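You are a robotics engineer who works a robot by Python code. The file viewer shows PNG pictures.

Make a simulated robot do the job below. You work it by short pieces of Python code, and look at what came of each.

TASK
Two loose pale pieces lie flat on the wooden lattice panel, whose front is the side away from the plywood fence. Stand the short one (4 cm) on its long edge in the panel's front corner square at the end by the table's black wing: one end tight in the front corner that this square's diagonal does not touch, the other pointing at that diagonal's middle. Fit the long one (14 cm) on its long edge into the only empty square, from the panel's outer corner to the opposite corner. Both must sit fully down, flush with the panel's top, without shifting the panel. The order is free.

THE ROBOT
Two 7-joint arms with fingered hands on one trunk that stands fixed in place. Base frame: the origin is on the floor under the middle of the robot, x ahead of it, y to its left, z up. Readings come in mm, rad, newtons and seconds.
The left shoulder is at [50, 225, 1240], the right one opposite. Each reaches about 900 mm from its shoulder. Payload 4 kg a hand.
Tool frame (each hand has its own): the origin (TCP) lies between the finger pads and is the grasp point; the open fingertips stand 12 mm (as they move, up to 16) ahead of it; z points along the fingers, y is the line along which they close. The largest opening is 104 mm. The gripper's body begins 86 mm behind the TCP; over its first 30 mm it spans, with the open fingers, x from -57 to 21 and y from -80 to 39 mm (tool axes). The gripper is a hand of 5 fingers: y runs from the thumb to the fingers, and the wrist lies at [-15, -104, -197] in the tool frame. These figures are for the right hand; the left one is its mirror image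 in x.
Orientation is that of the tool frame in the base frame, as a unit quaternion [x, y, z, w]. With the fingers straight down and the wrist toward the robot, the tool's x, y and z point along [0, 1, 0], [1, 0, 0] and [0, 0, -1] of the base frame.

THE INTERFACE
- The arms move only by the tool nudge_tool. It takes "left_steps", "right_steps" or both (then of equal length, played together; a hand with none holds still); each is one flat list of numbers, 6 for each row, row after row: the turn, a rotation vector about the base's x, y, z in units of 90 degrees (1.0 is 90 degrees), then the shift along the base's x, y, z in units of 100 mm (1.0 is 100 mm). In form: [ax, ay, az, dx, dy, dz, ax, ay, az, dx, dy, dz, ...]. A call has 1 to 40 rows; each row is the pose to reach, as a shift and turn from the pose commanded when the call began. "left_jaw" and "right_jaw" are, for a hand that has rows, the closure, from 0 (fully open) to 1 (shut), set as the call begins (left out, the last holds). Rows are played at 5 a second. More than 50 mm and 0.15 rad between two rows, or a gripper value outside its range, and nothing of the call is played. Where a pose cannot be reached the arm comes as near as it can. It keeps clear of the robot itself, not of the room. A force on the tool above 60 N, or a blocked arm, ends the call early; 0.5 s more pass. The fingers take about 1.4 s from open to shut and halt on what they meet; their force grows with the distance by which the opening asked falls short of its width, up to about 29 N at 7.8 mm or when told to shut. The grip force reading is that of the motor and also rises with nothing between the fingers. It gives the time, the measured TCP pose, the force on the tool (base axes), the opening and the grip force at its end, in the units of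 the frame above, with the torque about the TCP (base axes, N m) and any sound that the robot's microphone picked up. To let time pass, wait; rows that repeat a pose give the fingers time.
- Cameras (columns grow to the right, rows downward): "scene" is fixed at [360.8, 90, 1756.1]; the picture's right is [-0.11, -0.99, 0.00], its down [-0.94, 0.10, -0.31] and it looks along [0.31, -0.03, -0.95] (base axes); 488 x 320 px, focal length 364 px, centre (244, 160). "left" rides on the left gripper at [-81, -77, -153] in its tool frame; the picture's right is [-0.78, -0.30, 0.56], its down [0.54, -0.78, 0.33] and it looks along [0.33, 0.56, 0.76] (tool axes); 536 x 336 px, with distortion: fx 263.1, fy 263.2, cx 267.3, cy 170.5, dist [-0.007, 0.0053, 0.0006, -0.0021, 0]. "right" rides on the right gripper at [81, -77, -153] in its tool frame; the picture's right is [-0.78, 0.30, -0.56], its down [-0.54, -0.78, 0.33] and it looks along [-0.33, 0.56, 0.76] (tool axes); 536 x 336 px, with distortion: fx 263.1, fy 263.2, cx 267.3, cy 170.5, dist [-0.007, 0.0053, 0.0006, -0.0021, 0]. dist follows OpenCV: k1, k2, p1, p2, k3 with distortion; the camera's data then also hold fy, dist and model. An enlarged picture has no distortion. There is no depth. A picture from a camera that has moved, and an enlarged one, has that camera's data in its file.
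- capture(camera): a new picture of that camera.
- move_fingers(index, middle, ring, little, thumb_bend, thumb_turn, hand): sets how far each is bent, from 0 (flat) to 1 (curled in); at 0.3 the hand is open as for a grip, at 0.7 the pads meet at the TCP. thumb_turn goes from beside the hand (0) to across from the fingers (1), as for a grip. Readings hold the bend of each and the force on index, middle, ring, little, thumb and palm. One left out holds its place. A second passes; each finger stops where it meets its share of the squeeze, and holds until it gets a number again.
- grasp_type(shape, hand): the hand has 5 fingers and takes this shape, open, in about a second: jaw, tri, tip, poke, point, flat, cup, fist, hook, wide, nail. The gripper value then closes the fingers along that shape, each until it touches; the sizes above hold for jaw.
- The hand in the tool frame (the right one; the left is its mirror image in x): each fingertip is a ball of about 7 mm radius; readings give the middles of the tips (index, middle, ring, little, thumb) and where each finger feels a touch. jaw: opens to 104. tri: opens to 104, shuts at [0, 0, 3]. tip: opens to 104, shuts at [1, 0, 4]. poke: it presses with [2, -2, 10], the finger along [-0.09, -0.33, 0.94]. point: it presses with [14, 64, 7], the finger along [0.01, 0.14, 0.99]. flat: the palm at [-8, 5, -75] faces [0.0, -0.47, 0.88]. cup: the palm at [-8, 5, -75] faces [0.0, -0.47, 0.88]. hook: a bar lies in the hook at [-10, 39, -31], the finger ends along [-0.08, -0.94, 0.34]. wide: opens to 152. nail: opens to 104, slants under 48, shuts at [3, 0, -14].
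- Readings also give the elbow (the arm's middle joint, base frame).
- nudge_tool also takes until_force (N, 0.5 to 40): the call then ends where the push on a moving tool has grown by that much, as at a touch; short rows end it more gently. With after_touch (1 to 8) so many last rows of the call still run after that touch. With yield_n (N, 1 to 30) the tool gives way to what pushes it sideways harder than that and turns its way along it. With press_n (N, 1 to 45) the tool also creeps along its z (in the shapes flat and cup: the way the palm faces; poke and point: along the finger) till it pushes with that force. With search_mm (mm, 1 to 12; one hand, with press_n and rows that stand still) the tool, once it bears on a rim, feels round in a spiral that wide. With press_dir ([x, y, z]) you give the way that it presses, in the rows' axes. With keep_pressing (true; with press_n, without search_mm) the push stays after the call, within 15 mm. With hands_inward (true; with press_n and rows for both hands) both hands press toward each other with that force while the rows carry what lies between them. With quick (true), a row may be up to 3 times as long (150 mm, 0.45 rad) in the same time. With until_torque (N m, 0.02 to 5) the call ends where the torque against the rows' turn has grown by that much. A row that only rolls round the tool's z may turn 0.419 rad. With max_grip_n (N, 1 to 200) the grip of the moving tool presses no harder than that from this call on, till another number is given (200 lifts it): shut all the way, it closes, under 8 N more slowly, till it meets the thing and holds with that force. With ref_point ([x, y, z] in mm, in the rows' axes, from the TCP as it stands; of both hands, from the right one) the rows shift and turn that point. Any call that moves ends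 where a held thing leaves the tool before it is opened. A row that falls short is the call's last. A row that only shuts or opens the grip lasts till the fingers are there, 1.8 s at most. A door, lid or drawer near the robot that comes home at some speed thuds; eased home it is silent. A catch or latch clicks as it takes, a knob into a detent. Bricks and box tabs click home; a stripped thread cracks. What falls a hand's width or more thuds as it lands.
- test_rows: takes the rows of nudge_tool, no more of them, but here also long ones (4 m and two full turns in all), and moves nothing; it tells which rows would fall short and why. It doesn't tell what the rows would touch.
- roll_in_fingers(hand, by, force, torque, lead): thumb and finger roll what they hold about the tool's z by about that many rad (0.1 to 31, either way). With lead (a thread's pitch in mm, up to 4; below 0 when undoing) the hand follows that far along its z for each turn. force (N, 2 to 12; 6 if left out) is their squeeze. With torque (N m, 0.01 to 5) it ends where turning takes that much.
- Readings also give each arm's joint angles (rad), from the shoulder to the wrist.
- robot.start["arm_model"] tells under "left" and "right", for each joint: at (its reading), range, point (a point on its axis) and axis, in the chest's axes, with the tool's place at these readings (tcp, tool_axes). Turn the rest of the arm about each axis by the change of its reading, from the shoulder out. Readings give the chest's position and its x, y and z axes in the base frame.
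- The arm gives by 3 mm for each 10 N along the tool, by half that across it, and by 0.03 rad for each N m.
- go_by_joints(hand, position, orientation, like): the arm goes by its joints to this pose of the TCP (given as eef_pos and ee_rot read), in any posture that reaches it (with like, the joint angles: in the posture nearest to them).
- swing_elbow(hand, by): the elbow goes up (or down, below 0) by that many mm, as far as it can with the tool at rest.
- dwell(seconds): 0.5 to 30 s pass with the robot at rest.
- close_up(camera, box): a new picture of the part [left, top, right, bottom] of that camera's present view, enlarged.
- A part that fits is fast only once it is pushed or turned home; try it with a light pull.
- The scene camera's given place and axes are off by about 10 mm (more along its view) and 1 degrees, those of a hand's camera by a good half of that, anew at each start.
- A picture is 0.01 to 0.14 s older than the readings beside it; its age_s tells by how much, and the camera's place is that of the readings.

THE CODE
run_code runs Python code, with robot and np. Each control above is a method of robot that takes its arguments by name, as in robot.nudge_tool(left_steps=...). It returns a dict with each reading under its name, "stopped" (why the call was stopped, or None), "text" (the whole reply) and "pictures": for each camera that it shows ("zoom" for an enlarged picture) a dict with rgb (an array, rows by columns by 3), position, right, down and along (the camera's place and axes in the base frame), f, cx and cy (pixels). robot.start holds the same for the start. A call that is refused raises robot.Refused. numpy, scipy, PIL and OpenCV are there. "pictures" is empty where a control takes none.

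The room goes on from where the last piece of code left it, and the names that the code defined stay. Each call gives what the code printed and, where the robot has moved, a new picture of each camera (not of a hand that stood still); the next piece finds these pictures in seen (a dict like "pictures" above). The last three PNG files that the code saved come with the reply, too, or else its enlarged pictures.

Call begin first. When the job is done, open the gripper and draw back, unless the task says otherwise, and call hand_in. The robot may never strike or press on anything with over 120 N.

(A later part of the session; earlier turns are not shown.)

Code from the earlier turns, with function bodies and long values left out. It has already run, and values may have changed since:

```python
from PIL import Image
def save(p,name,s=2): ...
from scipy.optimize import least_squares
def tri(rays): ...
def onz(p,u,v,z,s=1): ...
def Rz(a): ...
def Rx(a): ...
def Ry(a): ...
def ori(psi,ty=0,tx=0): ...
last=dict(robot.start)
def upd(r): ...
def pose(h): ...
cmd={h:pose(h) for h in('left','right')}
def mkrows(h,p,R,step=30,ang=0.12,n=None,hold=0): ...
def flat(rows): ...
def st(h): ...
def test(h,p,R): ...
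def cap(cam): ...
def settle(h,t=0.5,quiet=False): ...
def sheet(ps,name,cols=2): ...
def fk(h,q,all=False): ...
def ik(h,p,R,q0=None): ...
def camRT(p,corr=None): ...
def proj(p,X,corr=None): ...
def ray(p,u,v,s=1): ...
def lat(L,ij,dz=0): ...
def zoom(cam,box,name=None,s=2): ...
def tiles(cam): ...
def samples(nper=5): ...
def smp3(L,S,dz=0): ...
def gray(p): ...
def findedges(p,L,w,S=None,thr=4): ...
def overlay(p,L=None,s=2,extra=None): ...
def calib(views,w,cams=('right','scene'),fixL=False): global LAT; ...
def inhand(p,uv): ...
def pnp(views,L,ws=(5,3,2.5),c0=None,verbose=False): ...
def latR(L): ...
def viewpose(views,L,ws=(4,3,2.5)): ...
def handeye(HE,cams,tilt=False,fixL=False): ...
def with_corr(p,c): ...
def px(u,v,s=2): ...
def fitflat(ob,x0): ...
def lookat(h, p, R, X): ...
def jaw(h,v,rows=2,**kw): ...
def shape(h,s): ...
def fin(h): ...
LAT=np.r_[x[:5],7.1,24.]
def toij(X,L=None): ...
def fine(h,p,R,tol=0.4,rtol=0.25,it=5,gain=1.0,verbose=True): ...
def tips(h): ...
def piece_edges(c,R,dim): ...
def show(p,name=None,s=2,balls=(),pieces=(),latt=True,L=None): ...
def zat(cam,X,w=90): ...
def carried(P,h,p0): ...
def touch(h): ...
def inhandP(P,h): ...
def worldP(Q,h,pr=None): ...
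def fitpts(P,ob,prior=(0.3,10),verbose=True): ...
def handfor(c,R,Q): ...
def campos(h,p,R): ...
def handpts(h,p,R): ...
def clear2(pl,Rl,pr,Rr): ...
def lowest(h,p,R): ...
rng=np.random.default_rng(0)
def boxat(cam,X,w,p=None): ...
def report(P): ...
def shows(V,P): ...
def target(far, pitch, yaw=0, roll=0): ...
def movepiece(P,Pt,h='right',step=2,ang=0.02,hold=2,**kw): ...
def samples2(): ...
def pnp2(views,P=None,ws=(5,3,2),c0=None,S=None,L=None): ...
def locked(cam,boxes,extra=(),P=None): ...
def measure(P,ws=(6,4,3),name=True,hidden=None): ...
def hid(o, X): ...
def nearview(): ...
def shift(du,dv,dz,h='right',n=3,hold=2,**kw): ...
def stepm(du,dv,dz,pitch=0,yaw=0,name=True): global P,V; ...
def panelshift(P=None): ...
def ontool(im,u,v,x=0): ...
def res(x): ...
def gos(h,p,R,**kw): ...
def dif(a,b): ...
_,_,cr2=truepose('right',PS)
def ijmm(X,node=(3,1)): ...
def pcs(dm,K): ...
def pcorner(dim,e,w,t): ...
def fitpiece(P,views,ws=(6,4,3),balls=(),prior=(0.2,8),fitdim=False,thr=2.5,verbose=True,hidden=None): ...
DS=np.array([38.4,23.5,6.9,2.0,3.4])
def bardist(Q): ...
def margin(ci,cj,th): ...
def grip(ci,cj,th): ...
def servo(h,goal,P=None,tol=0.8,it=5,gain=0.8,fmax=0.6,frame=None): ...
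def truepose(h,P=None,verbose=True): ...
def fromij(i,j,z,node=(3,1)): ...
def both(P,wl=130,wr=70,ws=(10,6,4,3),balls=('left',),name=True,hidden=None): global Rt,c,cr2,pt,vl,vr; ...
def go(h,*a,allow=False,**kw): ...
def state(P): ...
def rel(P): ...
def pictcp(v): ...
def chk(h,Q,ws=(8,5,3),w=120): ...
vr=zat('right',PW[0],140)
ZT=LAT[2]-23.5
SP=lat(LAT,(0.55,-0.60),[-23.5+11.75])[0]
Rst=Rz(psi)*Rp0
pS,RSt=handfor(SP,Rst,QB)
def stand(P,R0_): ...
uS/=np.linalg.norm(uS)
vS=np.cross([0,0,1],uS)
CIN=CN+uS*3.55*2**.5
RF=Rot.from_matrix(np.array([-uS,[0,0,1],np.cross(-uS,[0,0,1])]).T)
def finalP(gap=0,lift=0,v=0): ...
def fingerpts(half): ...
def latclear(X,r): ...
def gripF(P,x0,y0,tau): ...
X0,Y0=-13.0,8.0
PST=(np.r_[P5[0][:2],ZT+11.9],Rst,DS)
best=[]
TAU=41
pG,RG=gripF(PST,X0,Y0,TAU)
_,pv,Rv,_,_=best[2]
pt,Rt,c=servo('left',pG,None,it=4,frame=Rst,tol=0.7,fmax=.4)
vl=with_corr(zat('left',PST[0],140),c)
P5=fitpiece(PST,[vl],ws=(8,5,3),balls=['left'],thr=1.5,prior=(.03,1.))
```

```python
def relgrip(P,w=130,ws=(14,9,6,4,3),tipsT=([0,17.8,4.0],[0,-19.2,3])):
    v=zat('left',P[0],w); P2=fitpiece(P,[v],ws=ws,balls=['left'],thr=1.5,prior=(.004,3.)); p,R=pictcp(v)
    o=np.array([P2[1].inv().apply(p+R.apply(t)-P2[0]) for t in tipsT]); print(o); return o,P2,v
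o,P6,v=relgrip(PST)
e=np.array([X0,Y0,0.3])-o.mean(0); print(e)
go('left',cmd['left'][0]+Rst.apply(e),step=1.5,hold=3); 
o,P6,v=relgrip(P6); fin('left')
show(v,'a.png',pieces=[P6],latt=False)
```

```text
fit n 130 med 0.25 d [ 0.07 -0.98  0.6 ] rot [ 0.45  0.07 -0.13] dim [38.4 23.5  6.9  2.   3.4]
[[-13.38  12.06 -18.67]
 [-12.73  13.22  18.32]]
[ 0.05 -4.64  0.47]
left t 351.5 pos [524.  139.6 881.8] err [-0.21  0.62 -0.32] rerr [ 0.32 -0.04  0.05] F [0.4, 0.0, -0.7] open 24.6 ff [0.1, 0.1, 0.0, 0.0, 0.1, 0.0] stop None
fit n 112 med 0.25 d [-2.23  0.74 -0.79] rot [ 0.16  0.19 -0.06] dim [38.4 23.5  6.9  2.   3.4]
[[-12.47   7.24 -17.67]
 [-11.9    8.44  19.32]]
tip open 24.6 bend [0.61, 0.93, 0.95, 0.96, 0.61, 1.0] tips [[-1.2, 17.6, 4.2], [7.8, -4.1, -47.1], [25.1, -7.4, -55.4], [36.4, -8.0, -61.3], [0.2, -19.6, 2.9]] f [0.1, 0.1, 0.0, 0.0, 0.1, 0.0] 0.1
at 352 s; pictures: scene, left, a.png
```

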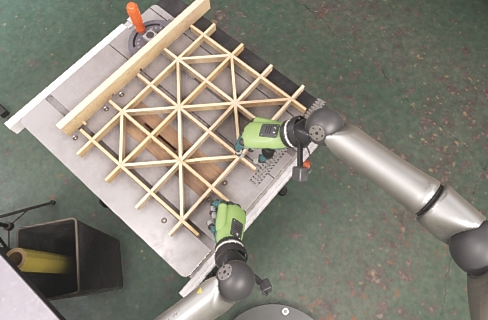

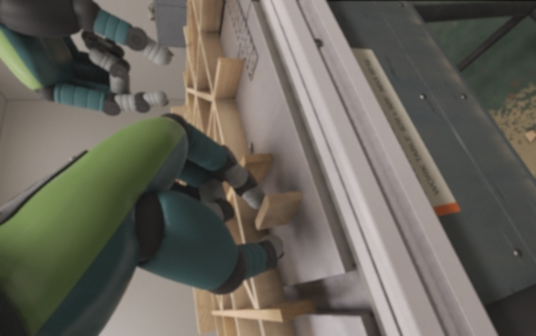

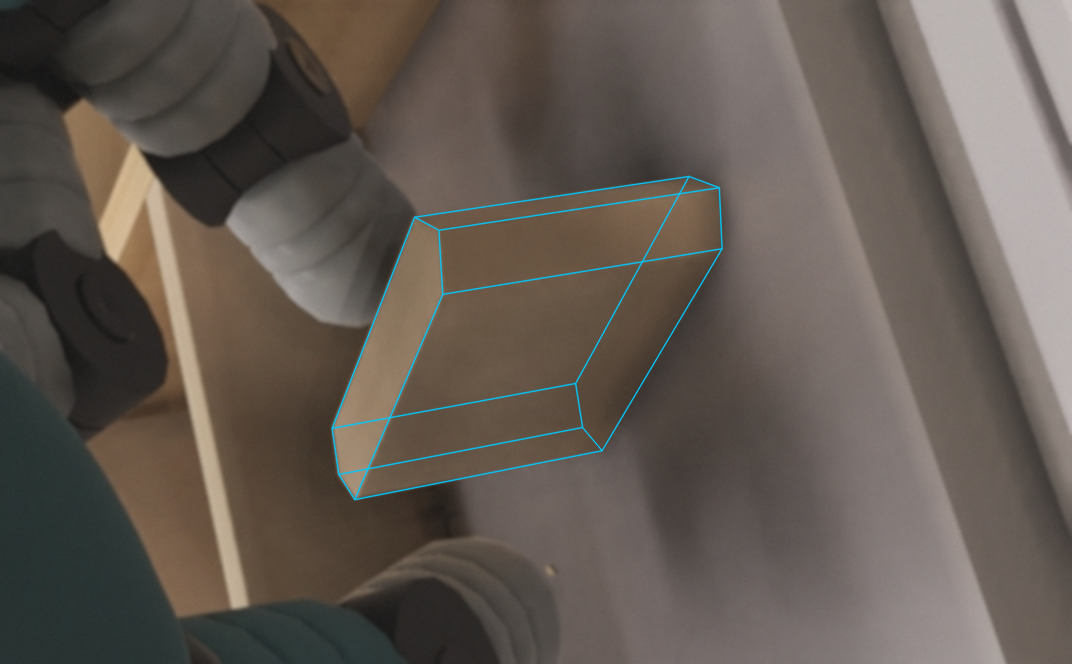

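```python
print(cmd, pose('left'))
print(PST, CIN,uS,vS,RF)
```

```text
{'left': (array([524.21, 138.98, 882.12]), Rotation.from_matrix(array([[ 0.43,  0.82,  0.38],
                            [ 0.62, -0.57,  0.54],
                            [ 0.66, -0.  , -0.75]]))), 'right': (array([642.03,  43.33, 939.28]), Rotation.from_matrix(array([[-0.91,  0.4 , -0.08],
                            [ 0.37,  0.9 ,  0.22],
                            [ 0.16,  0.17, -0.97]])))} (array([524. , 139.6, 881.8]), Rotation.from_matrix(array([[ 0.43,  0.82,  0.38],
                            [ 0.61, -0.57,  0.54],
                            [ 0.66, -0.  , -0.75]])))
(array([517.99, 130.47, 871.61]), Rotation.from_matrix(array([[-0.57,  0.  , -0.82],
                            [-0.82, -0.  ,  0.57],
                            [ 0.  ,  1.  , -0.  ]])), array([38.4, 23.5,  6.9,  2. ,  3.4])) [745.9  -14.01 883.21] [ 1.   -0.03  0.  ] [ 0.03  1.   -0.  ] Rotation.from_matrix(array([[-1.  ,  0.  ,  0.03],
                            [ 0.03, -0.  ,  1.  ],
                            [ 0.  ,  1.  ,  0.  ]]))
at 352 s; pictures: none, as the robot has not moved
```

```python
o,P2,v=relgrip(PST)
show(v,'a.png',pieces=[P2],balls=['left'],latt=False)
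s=cap('scene'); Image.fromarray(s['rgb']).resize((976,640),Image.LANCZOS).save('b.png')
r_=cap('right'); Image.fromarray(r_['rgb']).resize((1072,672),Image.LANCZOS).save('c.png')
print(last['left_fingertips'], last['left_finger forces'])
```

```text
fit n 114 med 0.31 d [-1.74 -0.05  0.04] rot [ 0.66  0.18 -0.14] dim [38.4 23.5  6.9  2.   3.4]
[[-12.91   7.05 -17.88]
 [-12.28   8.28  19.11]]
[[-1.2, 17.6, 4.2], [7.8, -4.1, -47.1], [25.1, -7.4, -55.4], [36.4, -8.0, -61.3], [0.2, -19.6, 2.9]] [0.1, 0.1, 0.0, 0.0, 0.1, 0.0]
at 352 s; pictures: a.png, b.png, c.png
```

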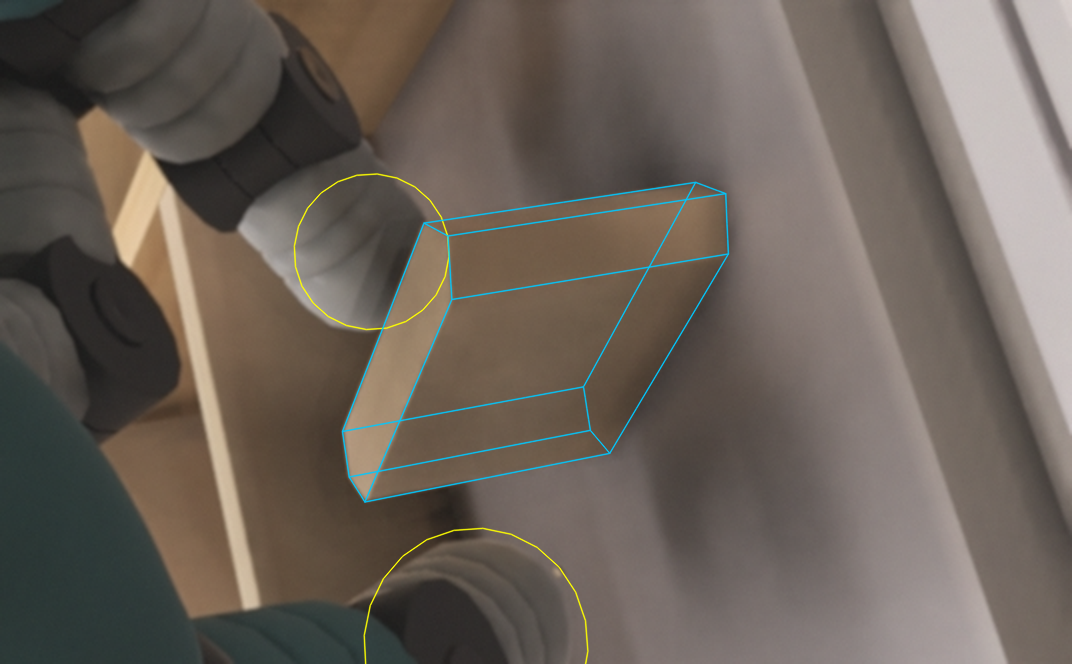

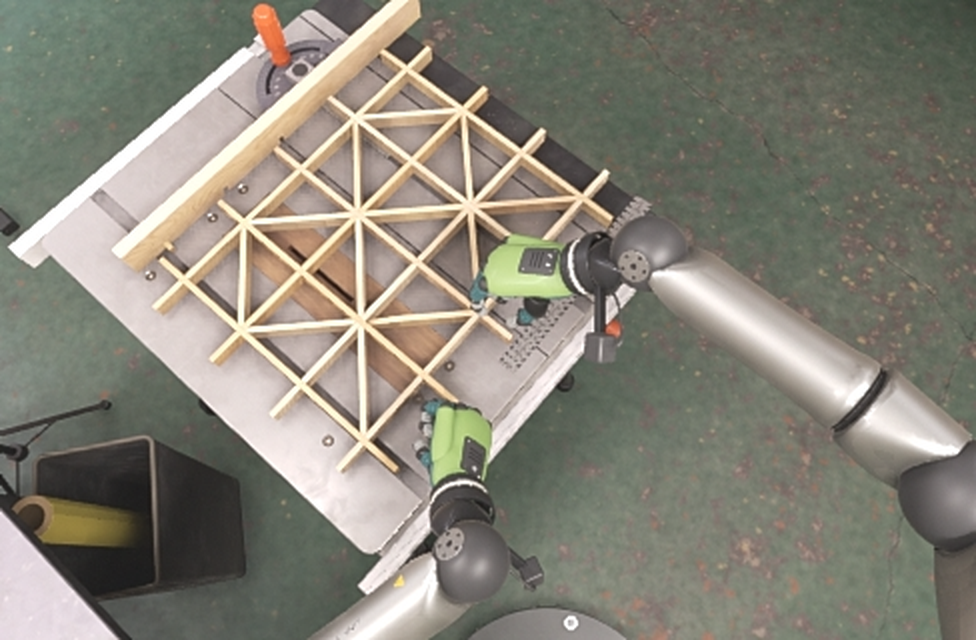

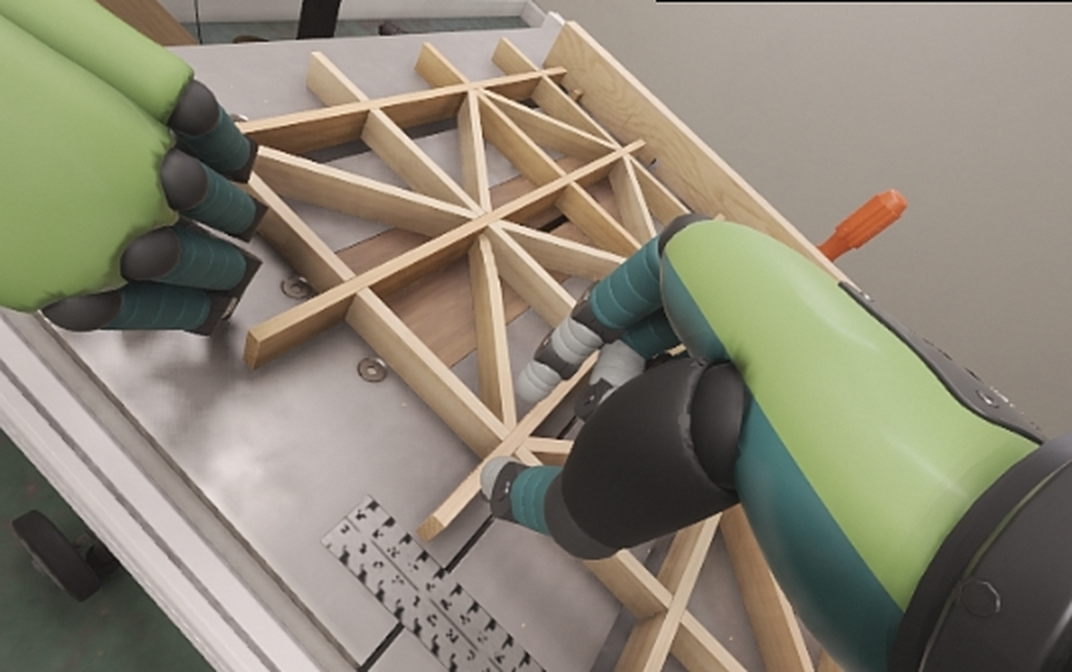

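```python
r=jaw('left',1.0,rows=8,max_grip_n=6)
print(r['stopped'], last['left_fingertips'], last['left_finger forces'], touch('left'))
print([ (k,v) for k,v in last.items() if k.startswith('left') and ('force' in k or 'open' in k or 'grip' in k)])
T=np.array(last['left_fingertips'])
o,P3,v=relgrip(P2,tipsT=(T[0],T[4]))
show(v,'a.png',pieces=[P3],balls=['left'],latt=False)
```

```text
None [[-1.3, 10.1, 2.8], [8.0, -1.7, -57.8], [24.6, -5.2, -65.2], [36.5, -6.1, -69.5], [-1.0, -7.5, 2.4]] [4.5, 0.1, 0.1, 0.1, 4.5, 0.0] ['left_touch: [[-0.9, 5.2, 3.3], -, -, -, [-1.7, -2.0, 2.9]]']
[('left_wrist_force', [0.5, -0.2, -0.3]), ('left_opening', 8.1), ('left_finger_force', 6.1), ('left_finger forces', [4.5, 0.1, 0.1, 0.1, 4.5, 0.0]), ('left_mean force', [0.19, 0.04, 0.08])]
fit n 96 med 0.22 d [ 0.94  0.95 -0.27] rot [-3.55 -0.02 -0.85] dim [38.4 23.5  6.9  2.   3.4]
[[-12.19   6.78  -9.48]
 [-12.16   6.41   8.12]]
at 354 s; pictures: scene, left, a.png
```

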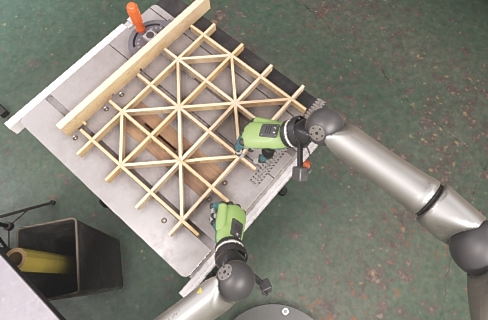

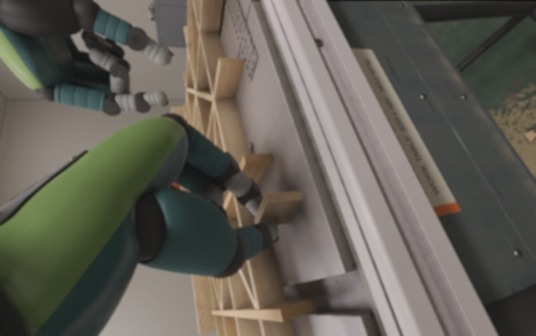

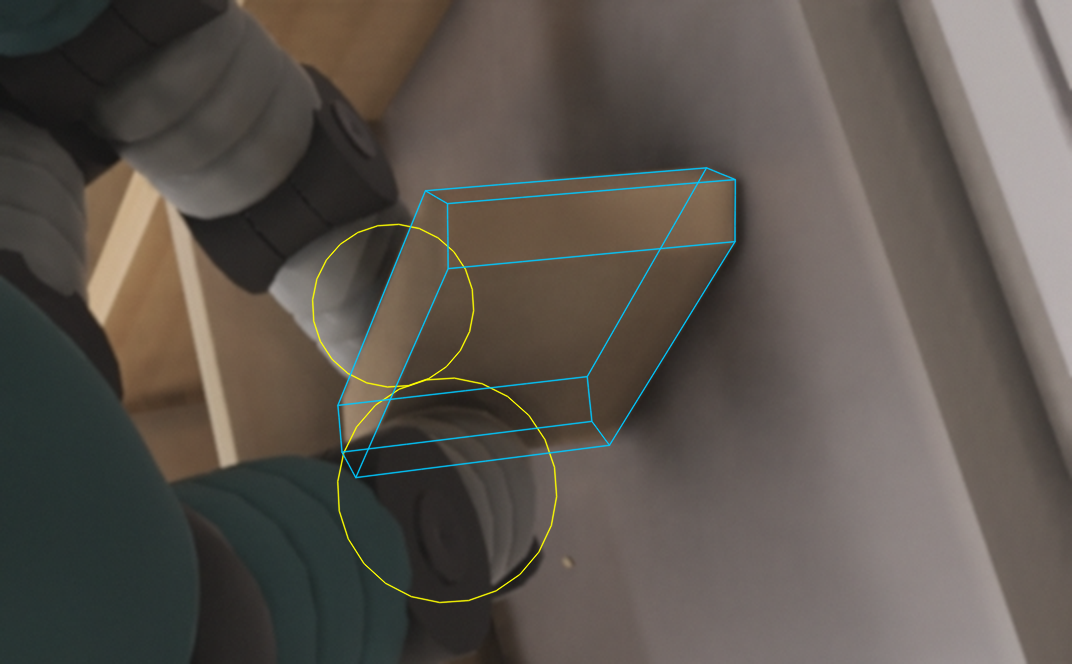

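```python
pr=pictcp(v); Q=(pr[1].inv().apply(P3[0]-pr[0]),pr[1].inv()*P3[1],DS)
print(Q[0],Q[1].as_matrix())
go('left',cmd['left'][0]+[0,0,10],cmd['left'][1],step=3,hold=2)
def remeasure(Q,w=130,ws=(14,9,6,4,3),name='a.png'):
    v=zat('left',worldP(Q,'left')[0],w); pr=pictcp(v); P=worldP(Q,'left',pr)
    P2=fitpiece(P,[v],ws=ws,balls=['left'],thr=1.5,prior=(.1,1.5))
    Q2=(pr[1].inv().apply(P2[0]-pr[0]),pr[1].inv()*P2[1],DS)
    T=np.array(last['left_fingertips'])
    print('tips in piece',Q2[1].inv().apply(T[[0,4]]-Q2[0]))
    if name: show(v,name,pieces=[P2],latt=False)
    return Q2
Q1=remeasure(Q)
print(last['left_finger forces'],touch('left'))
```

```text
[-14.68   0.29  -0.25] [[-0.76  0.64  0.03]
 [-0.    0.05 -1.  ]
 [-0.65 -0.76 -0.04]]
left t 355.6 pos [523.7 139.4 891.3] err [-0.51  0.42 -0.82] rerr [ 0.32 -0.04  0.05] F [0.1, 0.1, -0.2] open 8.1 ff [4.6, 0.1, 0.1, 0.0, 4.5, 0.1] stop None
fit n 95 med 0.28 d [-0.13 -0.53 -0.64] rot [-0.77 -1.97  1.66] dim [38.4 23.5  6.9  2.   3.4]
tips in piece [[-12.14   7.77  -8.32]
 [-11.52   7.16   9.26]]
[4.6, 0.1, 0.1, 0.0, 4.5, 0.1] []
at 356 s; pictures: scene, left, a.png
```

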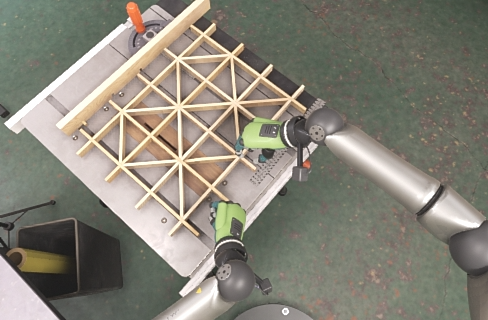

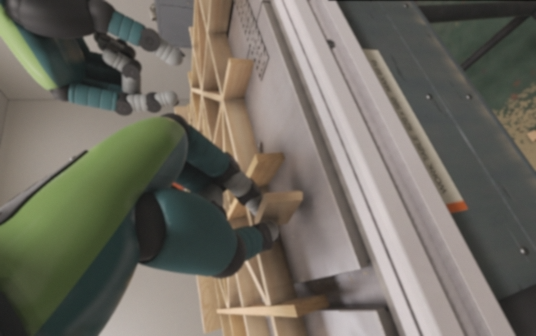

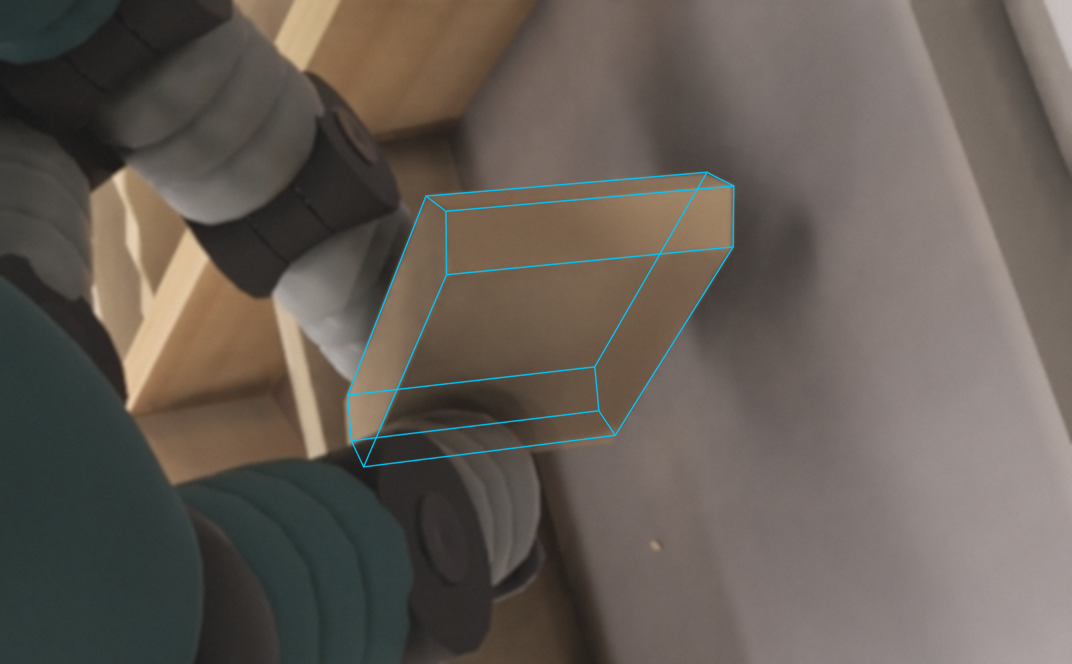

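```python
vA=zat('left',worldP(Q,'left')[0],130)
Pf=finalP(9.5,0,1.5)
pf,Rf=handfor(Pf[0],Pf[1],Q)
print(pf,(Rf*ori(0,41).inv()).as_rotvec(degrees=True))
print(test('left',pf+[0,0,60],Rf)[:300])
for pr_,Rr_ in [([750,-175,960],ori(58,-15,-20)),([760,-150,955],ori(58,-15,-20)),([780,-130,950],ori(58,-15,-20)),([740,-130,960],ori(40,-15,-10))]:
    print(pr_, clear2(pf,Rf,np.array(pr_,float),Rr_), clear2(pf+[0,0,60],Rf,np.array(pr_,float),Rr_), lookat('right',pr_,Rr_,Pf[0]), test('right',np.array(pr_,float),Rr_)[:80])
print(last['left_elbow'],last['right_elbow'])
```

```text
[786.03 -12.92 880.71] [ -2.89  -1.53 -91.65]
every row is in reach
left fingertips at the last pose, as now bent (base frame): [[786.0, -23.0, 938.0], [754.0, -7.0, 989.0], [762.0, -4.0, 1006.0], [768.0, -3.0, 1017.0], [786.0, -5.0, 937.0]]
[750, -175, 960] 62.13762808775033 51.54765763846791 (array([186.26, 114.83]), np.float64(311.89894438890013)) every row is in reach
right fingertips at the last pose, as now bent (base frame
[760, -150, 955] 35.909061114546745 28.63208495282543 (array([184.54, 126.74]), np.float64(291.1327843615552)) every row is in reach
right fingertips at the last pose, as now bent (base frame
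[780, -130, 950] 18.566117428340362 8.572709636218043 (array([174.04, 133.05]), np.float64(264.4807991282894)) every row is in reach
right fingertips at the last pose, as now bent (base frame
[740, -130, 960] 21.596080600538144 7.054843809378582 (array([180.75, 117.59]), np.float64(270.94743799205)) every row is in reach
right fingertips at the last pose, as now bent (base frame
[206.2, 379.4, 965.3] [375.1, -306.5, 1137.0]
at 356 s; pictures: scene, 1129_zoom.png
```

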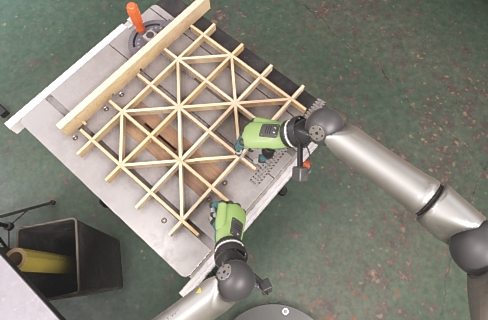

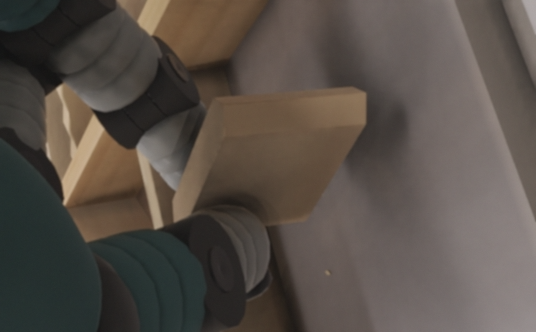

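```python
gos('right',cmd['right'][0]+[0,-20,40],cmd['right'][1],step=20,hold=0)
gos('right',np.array([750,-175,965.]),ori(58,-15,-20),step=25,ang=.12,hold=2)
vB=zat('left',worldP(Q,'left')[0],130)
print(last['left_finger forces'],last['left_fingertips'])
Image.fromarray(np.hstack([vA['rgb'],vB['rgb']])).save('a.png')
```

```text
right t 356.6 pos [642.2  24.5 979.2] err [ 0.17  1.17 -0.08] rerr [-0.05 -0.07 -0.24] F [0.1, -1.5, 1.5] open 19.5 ff [0.0, 0.1, 0.0, 0.1, 0.1, 0.1] stop None
right t 359.2 pos [ 751.6 -174.2  963.8] err [ 1.6  0.8 -1.2] rerr [-0.19  0.09 -0.21] F [-0.8, 1.1, 0.0] open 19.5 ff [0.0, 0.0, 0.0, 0.0, 0.1, 0.0] stop None
[4.5, 0.0, 0.0, 0.0, 4.5, 0.0] [[-1.3, 10.1, 2.8], [8.0, -1.7, -57.8], [24.3, -4.8, -65.5], [36.5, -6.1, -69.5], [-1.0, -7.5, 2.4]]
at 359 s; pictures: scene, right, a.png
```

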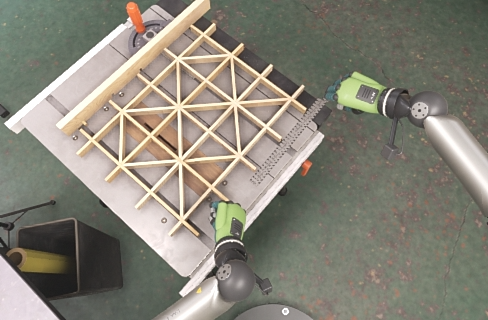

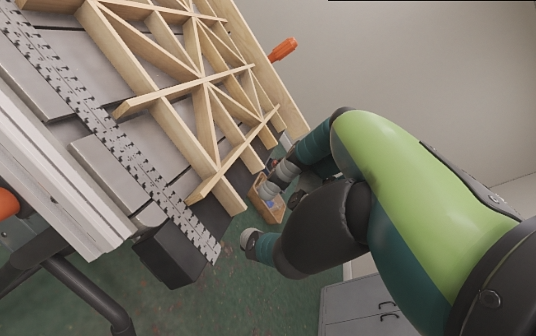

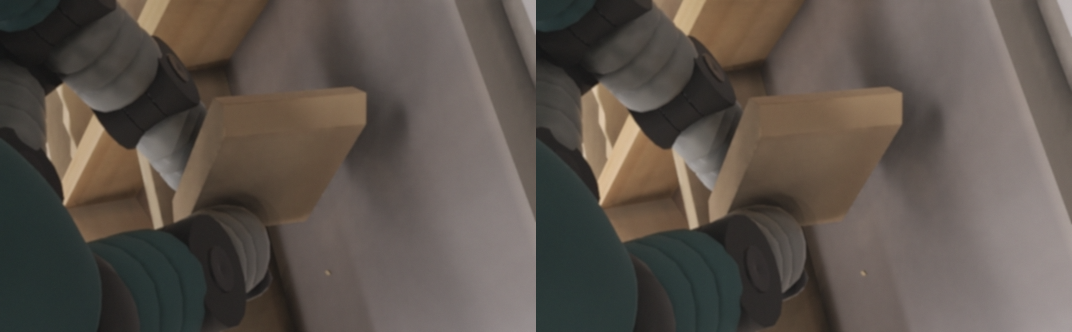

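```python
gos('left',np.r_[cmd['left'][0][:2],945],cmd['left'][1],step=10,hold=0)
gos('left',pf+[0,0,62],Rf,step=14,ang=.06,hold=2)
vB=zat('left',worldP(Q,'left')[0],130)
print(last['left_finger forces'],last['left_fingertips'])
Image.fromarray(np.hstack([vA['rgb'],vB['rgb']])).save('c.png')
```

```text
left t 360.8 pos [523.3 138.8 943.9] err [-0.91 -0.18 -1.1 ] rerr [ 0.14 -0.01  0.13] F [0.0, 0.2, -0.7] open 6.8 ff [5.0, 0.0, 0.0, 0.1, 5.0, 0.0] stop None
left t 365.7 pos [784.  -13.3 942.4] err [-2.03 -0.38 -0.31] rerr [-0.12 -0.24  0.34] F [0.4, 0.0, 0.8] open 8.1 ff [4.7, 0.0, 0.1, 0.0, 4.7, 0.0] stop None
[4.7, 0.0, 0.1, 0.0, 4.7, 0.0] [[-1.3, 10.1, 2.8], [8.0, -1.7, -57.8], [25.2, -4.4, -65.2], [36.5, -6.1, -69.5], [-0.3, -8.0, 1.6]]
at 366 s; pictures: scene, left, c.png
```

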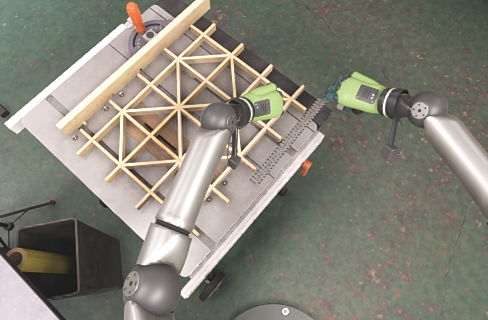

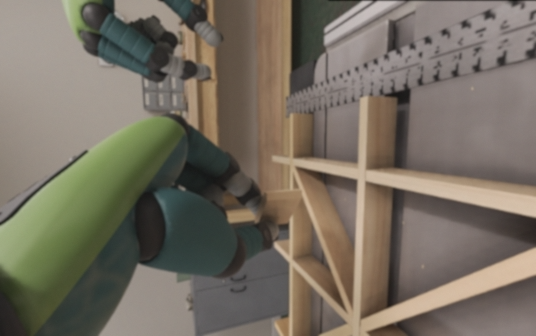

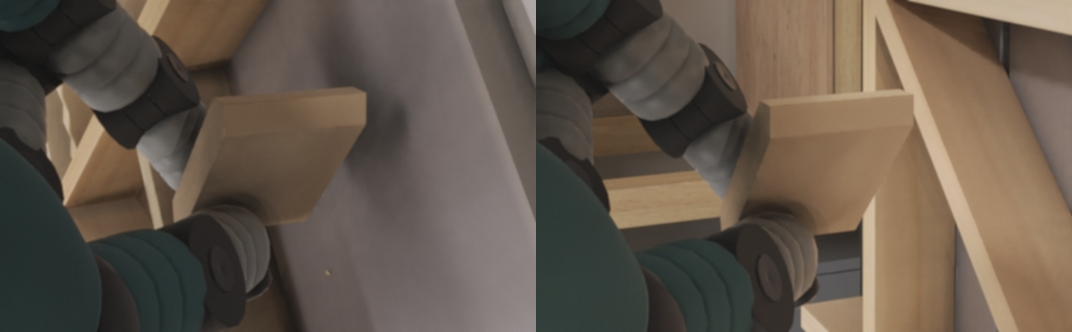

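```python
go('left',pf+[0,0,36],Rf,step=6,hold=3)
pt,Rt,c=truepose('left',LAT if False else None)
Pw=worldP(Q,'left',(pt,Rt))
def rel(P):
    d=P[0]-CIN
    rv=(P[1]*RF.inv()).as_rotvec(degrees=True)
    tip=P[0]+P[1].apply([P[2][0]/2,0,0])-CIN
    print('centre gap %.2f v %.2f lift %.2f | tip u %.2f v %.2f | roll(u) %.2f pitch(v) %.2f yaw %.2f'%(d@uS-19.2,d@vS,d[2]+11.75,tip@uS,tip@vS,rv@uS,rv@vS,rv[2]))
rel(Pw)
P=both(Pw,wl=130,wr=70)
rel(P)
```

```text
left t 367.4 pos [786.6 -12.6 915.9] err [ 0.57  0.32 -0.81] rerr [-0.08 -0.35  0.24] F [0.4, -0.2, -0.2] open 8.1 ff [4.8, 0.0, 0.0, 0.1, 4.8, 0.0] stop None
true-read [-0.02  0.52  0.29] [ 0.14  0.15 -0.03] pic-last [-0.26 -0.76 -0.07] 0.17 149
centre gap 9.82 v 1.55 lift 35.38 | tip u 9.82 v 1.46 | roll(u) 0.14 pitch(v) -0.15 yaw 0.27
fit n 177 med 0.31 d [ 0.55 -0.03 -0.67] rot [-0.38  1.48  0.74] dim [38.4 23.5  6.9  2.   3.4]
centre gap 9.27 v 0.88 lift 35.35 | tip u 9.28 v 0.29 | roll(u) 0.52 pitch(v) 0.58 yaw 1.75
at 367 s; pictures: scene, left, a.png, b.png
```

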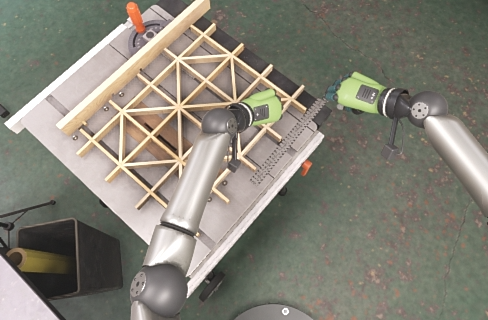

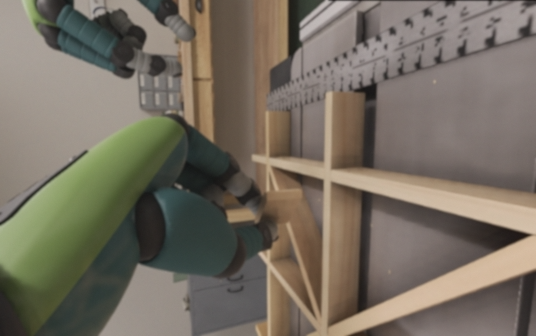

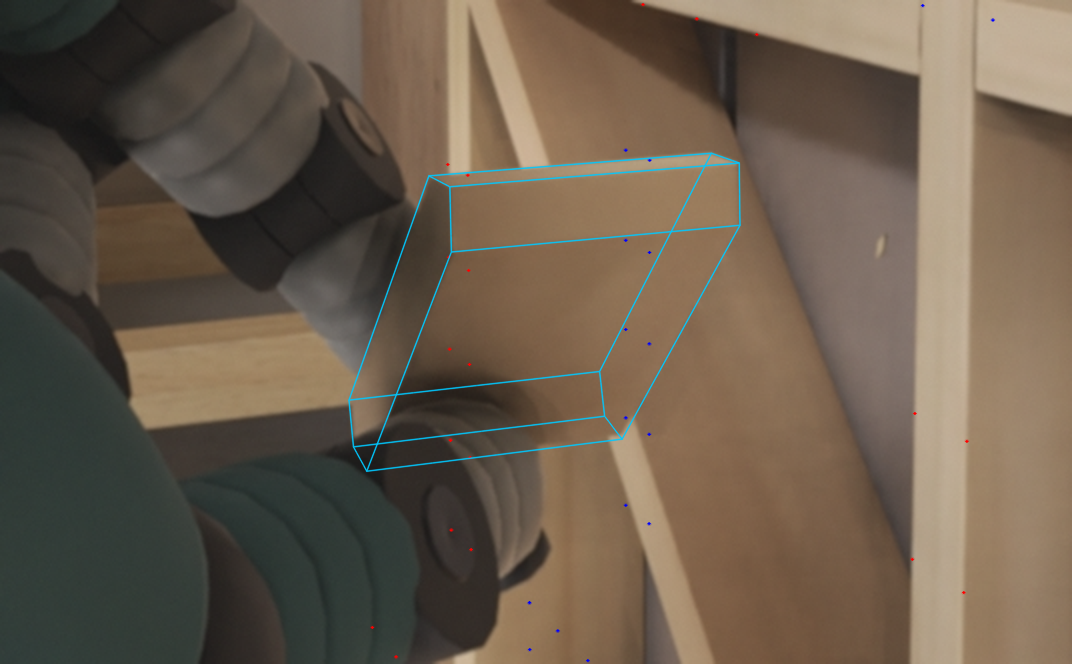

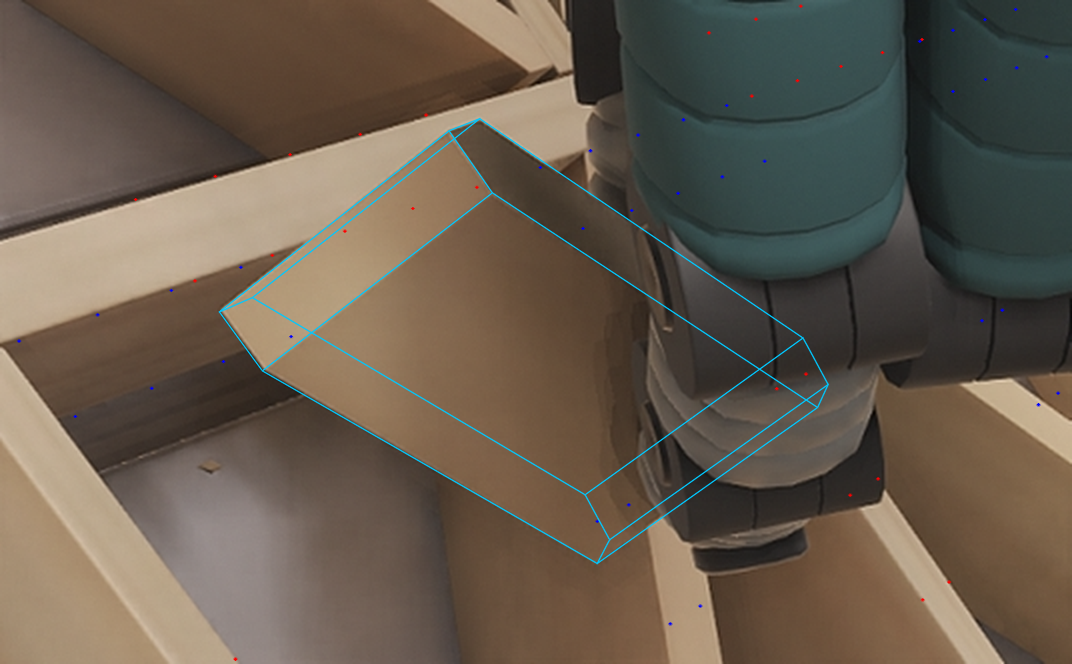

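```python
Qt=(Rt.inv().apply(P[0]-pt),Rt.inv()*P[1],DS)
print(Qt[0], Qt[1].inv().apply(np.array([[-1.3,10.1,2.8],[-.7,-7.7,2.2]])-Qt[0]))
def fp2(yi,yt):
    A=fingerpts(10.); out=A.copy()
    idx=list(range(0,12))+[24,25,28,29]; th=list(range(12,24))+[26,27,30,31]
    out[idx,1]+=yi-9.5; out[th,1]+=yt+10.6; out[idx,2]-=1.0; out[th,2]-=.6; out[:,0]-=.8
    return out,idx,th
for gap in (8,9.5,11,12):
  for vv in (0,.7,1.5):
    Pf=finalP(gap,0,vv); p_,R_=handfor(Pf[0],Pf[1],Qt); s=''
    for yi,yt in((10.1,-7.7),(11.5,-12.5)):
        A,idx,th=fp2(yi,yt); cl=latclear(p_+R_.apply(A[:,:3]),A[:,3]); s+='  idx %.1f th %.1f'%(cl[idx].min(),cl[th].min())
    print(gap,vv,s)
print(last['left_finger bends'] if 'left_finger bends' in last else [k for k in last if k.startswith('left')])
```

```text
[-15.14   0.97  -0.54] [[-12.41   7.04  -9.08]
 [-12.94   6.9    8.73]]
8 0   idx 1.3 th 1.8  idx 0.7 th -0.7
8 0.7   idx 1.6 th 1.4  idx 1.0 th -1.0
8 1.5   idx 2.0 th 1.0  idx 1.4 th -1.3
9.5 0   idx 2.0 th 2.7  idx 1.4 th -0.0
9.5 0.7   idx 2.3 th 2.3  idx 1.7 th -0.3
9.5 1.5   idx 2.7 th 1.8  idx 2.0 th -0.7
11 0   idx 2.7 th 3.3  idx 2.0 th 0.8
11 0.7   idx 3.1 th 3.1  idx 2.4 th 0.4
11 1.5   idx 3.5 th 2.7  idx 2.8 th -0.0
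12 0   idx 3.2 th 3.6  idx 2.5 th 1.3
12 0.7   idx 3.6 th 3.4  idx 2.9 th 0.9
12 1.5   idx 4.1 th 3.1  idx 3.3 th 0.5
['left_eef_pos', 'left_ee_rot', 'left_wrist_force', 'left_torque', 'left_opening', 'left_finger_force', 'left_shape', 'left_bend', 'left_finger forces', 'left_fingertips', 'left_joint angles', 'left_elbow', 'left_mean force', "left joints allow a turn about the tool's z of", 'left_touch', 'left hand out of reach, approached as far as the arm can']
at 367 s; pictures: none, as the robot has not moved
```

```python
def moveto(P,Pt,step=2,hold=3,**kw):
    dR=Pt[1]*P[1].inv(); pm,Rm=pose('left')
    pn=Pt[0]+dR.apply(pm-P[0])
    go('left',cmd['left'][0]+(pn-pm),dR*cmd['left'][1],step=step,ang=.02,hold=hold,**kw)
moveto(P,finalP(12,28,.5),step=3,hold=1)
go('left',cmd['left'][0]+[0,0,-16],cmd['left'][1],step=4,hold=3)
pt,Rt,c=truepose('left'); Pw=worldP(Qt,'left',(pt,Rt)); rel(Pw)
P=both(Pw,wl=130,wr=70,ws=(6,4,3),hidden=hid); rel(P)
```

```text
left t 368.4 pos [788.1 -12.9 908.3] err [-0.59  0.76 -1.17] rerr [-0.02 -0.22  0.25] F [1.0, 0.0, 0.4] open 8.1 ff [4.9, 0.0, 0.0, 0.1, 4.9, 0.0] stop None
left t 369.8 pos [787.5 -13.7 893.4] err [-1.19 -0.04 -0.07] rerr [-0.02 -0.22  0.25] F [0.7, -0.2, 0.3] open 8.1 ff [4.8, 0.0, 0.1, 0.0, 4.8, 0.0] stop None
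true-read [ 0.46 -0.25 -0.01] [ 0.15  0.16 -0.05] pic-last [-0.48  0.49  0.16] 0.17 107
centre gap 10.49 v 0.59 lift 12.69 | tip u 10.49 v 0.61 | roll(u) 0.14 pitch(v) 0.21 yaw -0.05
fit n 124 med 0.24 d [-0.81 -0.34 -0.65] rot [-0.14 -0.37 -0.24] dim [38.4 23.5  6.9  2.   3.4]
centre gap 11.30 v -0.06 lift 12.35 | tip u 11.30 v 0.08 | roll(u) 0.28 pitch(v) -0.03 yaw -0.42
at 370 s; pictures: scene, left, a.png, b.png
```

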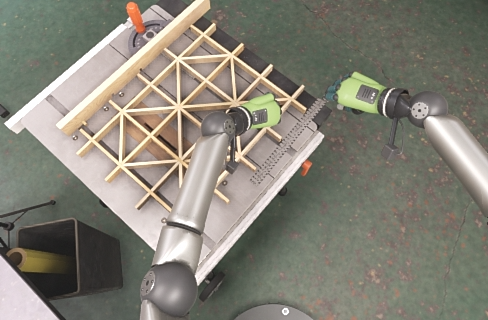

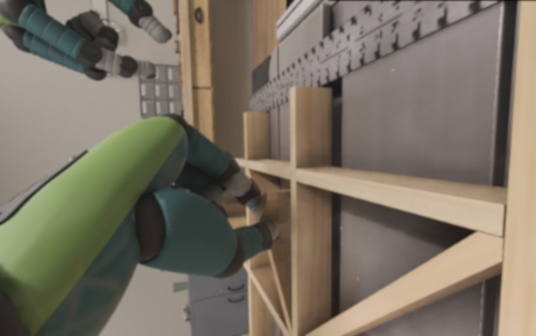

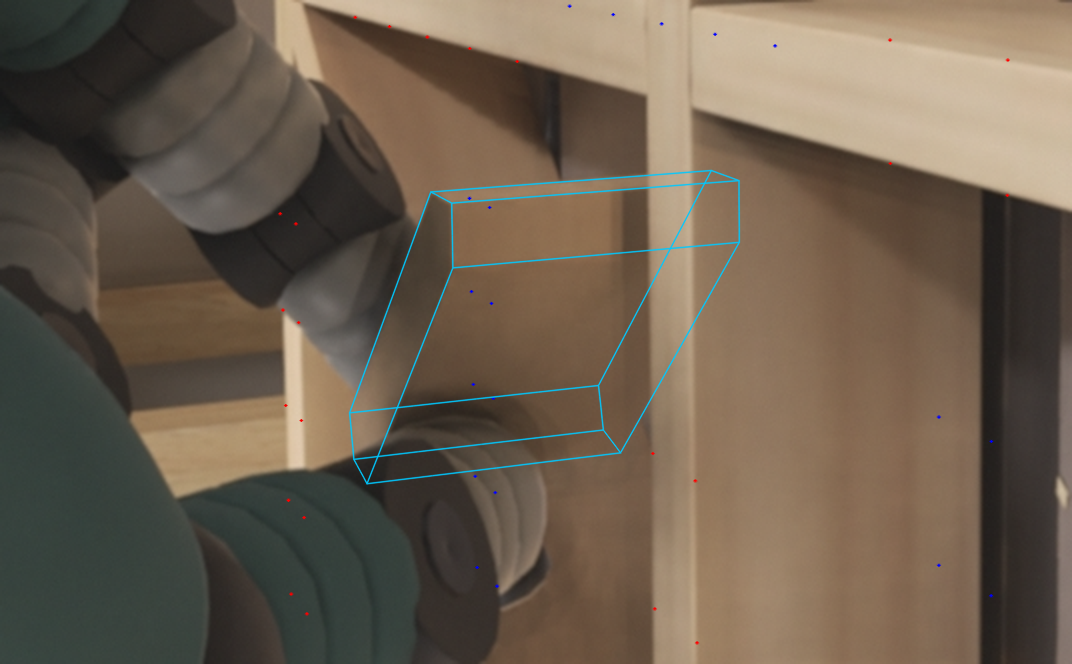

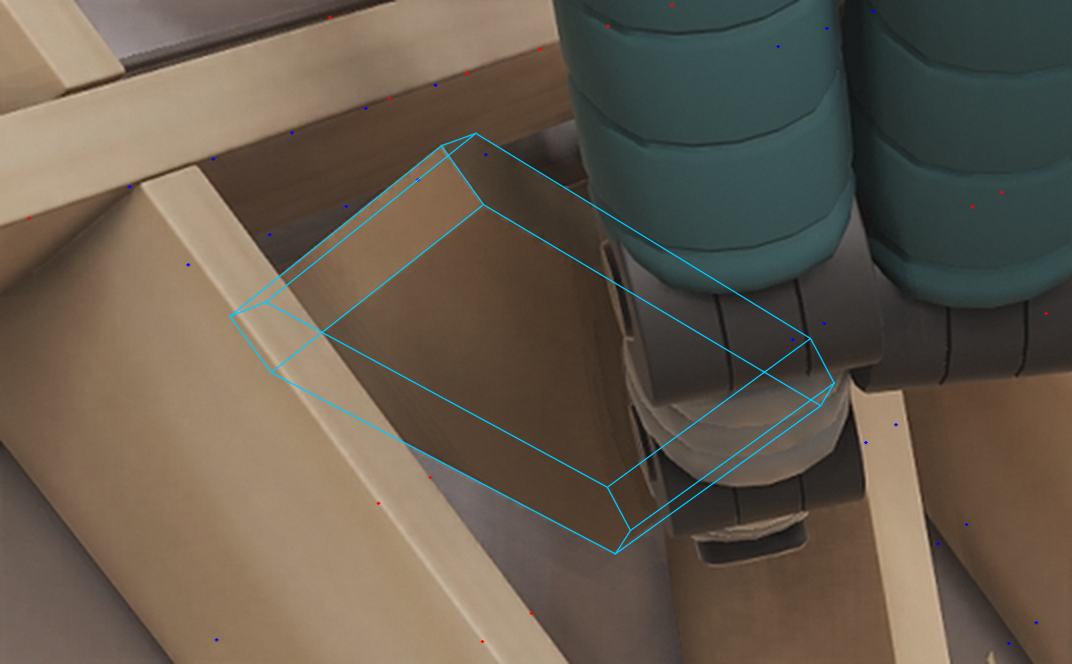

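```python
def unp(p,uv,z):
    M,o=camRT(p); 
    s=least_squares(lambda x: proj(p,np.array([[x[0],x[1],z]]))[0]-np.array(uv),CIN[:2]+[20,0]); return np.r_[s.x,z]
for uv in [(570/2,186/2),(584/2,182/2),(372/2,197/2)]:
    X=unp(vr,uv,ZT); print(X,(toij(X)[:2]-[3,0])*LAT[4])
for uv in [(982/2,190/2),(982/2,660/2),(1050/2,400/2),(1050/2,660/2)]:
    X=unp(vl,uv,ZT); print('L',X,(toij(X)[:2]-[3,0])*LAT[4])
z=with_corr(zat('right',lat(LAT,(3.05,0)) if False else CIN+[0,0,-20],160),cr2); show(z,'a.png')
z2=zat('scene',CIN+[20,-10,-20],110); Image.fromarray(z2['rgb']).resize((z2['rgb'].shape[1]*2,z2['rgb'].shape[0]*2),Image.LANCZOS).save('b.png')
```

```text
[808.32  37.63 859.71] [ 8.84 84.39]
[810.22  39.24 859.71] [ 8.97 86.87]
[784.42  22.16 859.71] [ 3.69 56.39]
L [746.86  -4.07 859.71] [-3.02 11.07]
L [772.47  20.25 859.71] [-3.13 46.39]
L [750.86  11.35 859.71] [-11.49  24.56]
L [764.33  24.27 859.71] [-11.64  43.23]
at 370 s; pictures: a.png, b.png
```

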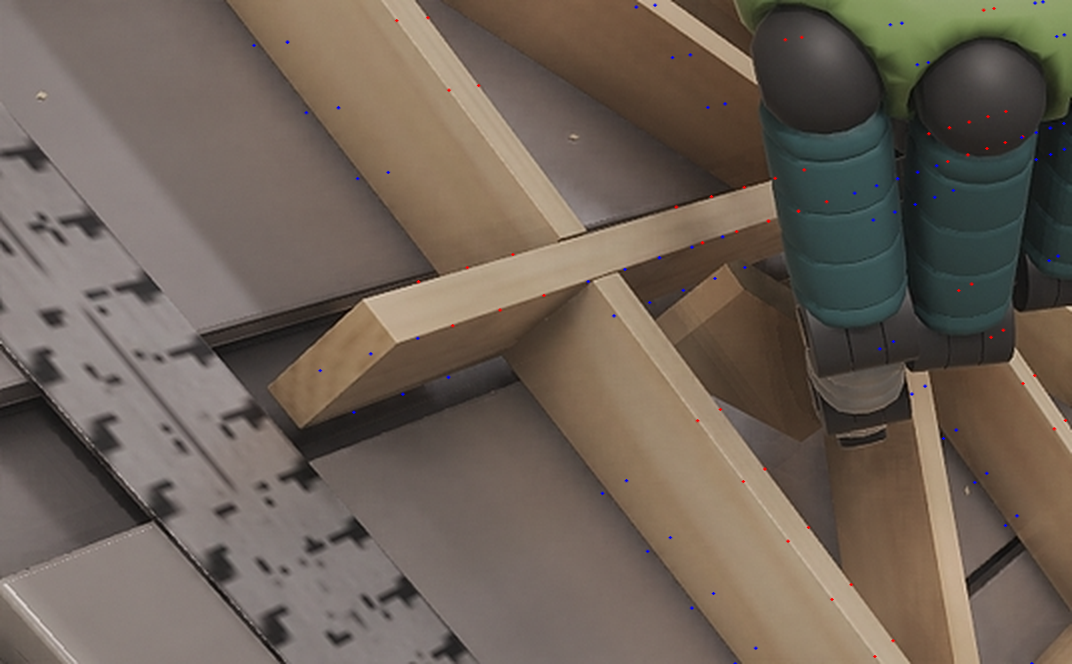

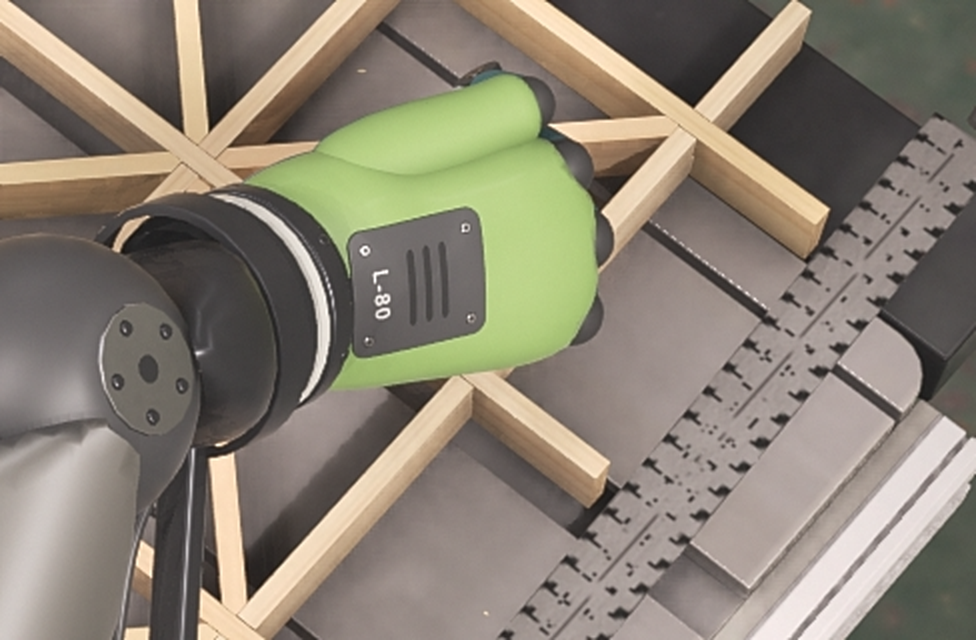

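```python
Qt=(Rt.inv().apply(P[0]-pt)*.5+Qt[0]*.5,Qt[1],DS)
go('left',cmd['left'][0]+uS*.8+vS*.3+[0,0,-9.5],cmd['left'][1],step=2,hold=3)
pt,Rt,c=truepose('left'); Pw=worldP(Qt,'left',(pt,Rt)); rel(Pw)
P=both(Pw,wl=130,wr=70,ws=(5,4,3),hidden=hid); rel(P); print(touch('left'),last['left_mean force'])
```

```text
left t 371.5 pos [788.9 -13.2 883.4] err [-0.6   0.19 -0.57] rerr [-0.02 -0.22  0.25] F [-0.3, -0.7, 0.1] open 8.1 ff [4.8, 0.0, 0.0, 0.0, 4.9, 0.0] stop None
true-read [ 1.17 -0.26  0.15] [ 0.26  0.12 -0.05] pic-last [-1.12 -0.36 -0.4 ] 0.18 83
centre gap 12.35 v -0.03 lift 2.08 | tip u 12.35 v -0.02 | roll(u) 0.13 pitch(v) 0.16 yaw -0.03
fit n 65 med 0.18 d [ 0.04 -0.04  0.01] rot [ 0.01 -0.21  0.15] dim [38.4 23.5  6.9  2.   3.4]
centre gap 12.32 v -0.02 lift 2.04 | tip u 12.32 v 0.06 | roll(u) 0.12 pitch(v) 0.31 yaw -0.24
[] [-0.02, -0.15, -0.21]
at 372 s; pictures: scene, left, a.png, b.png
```

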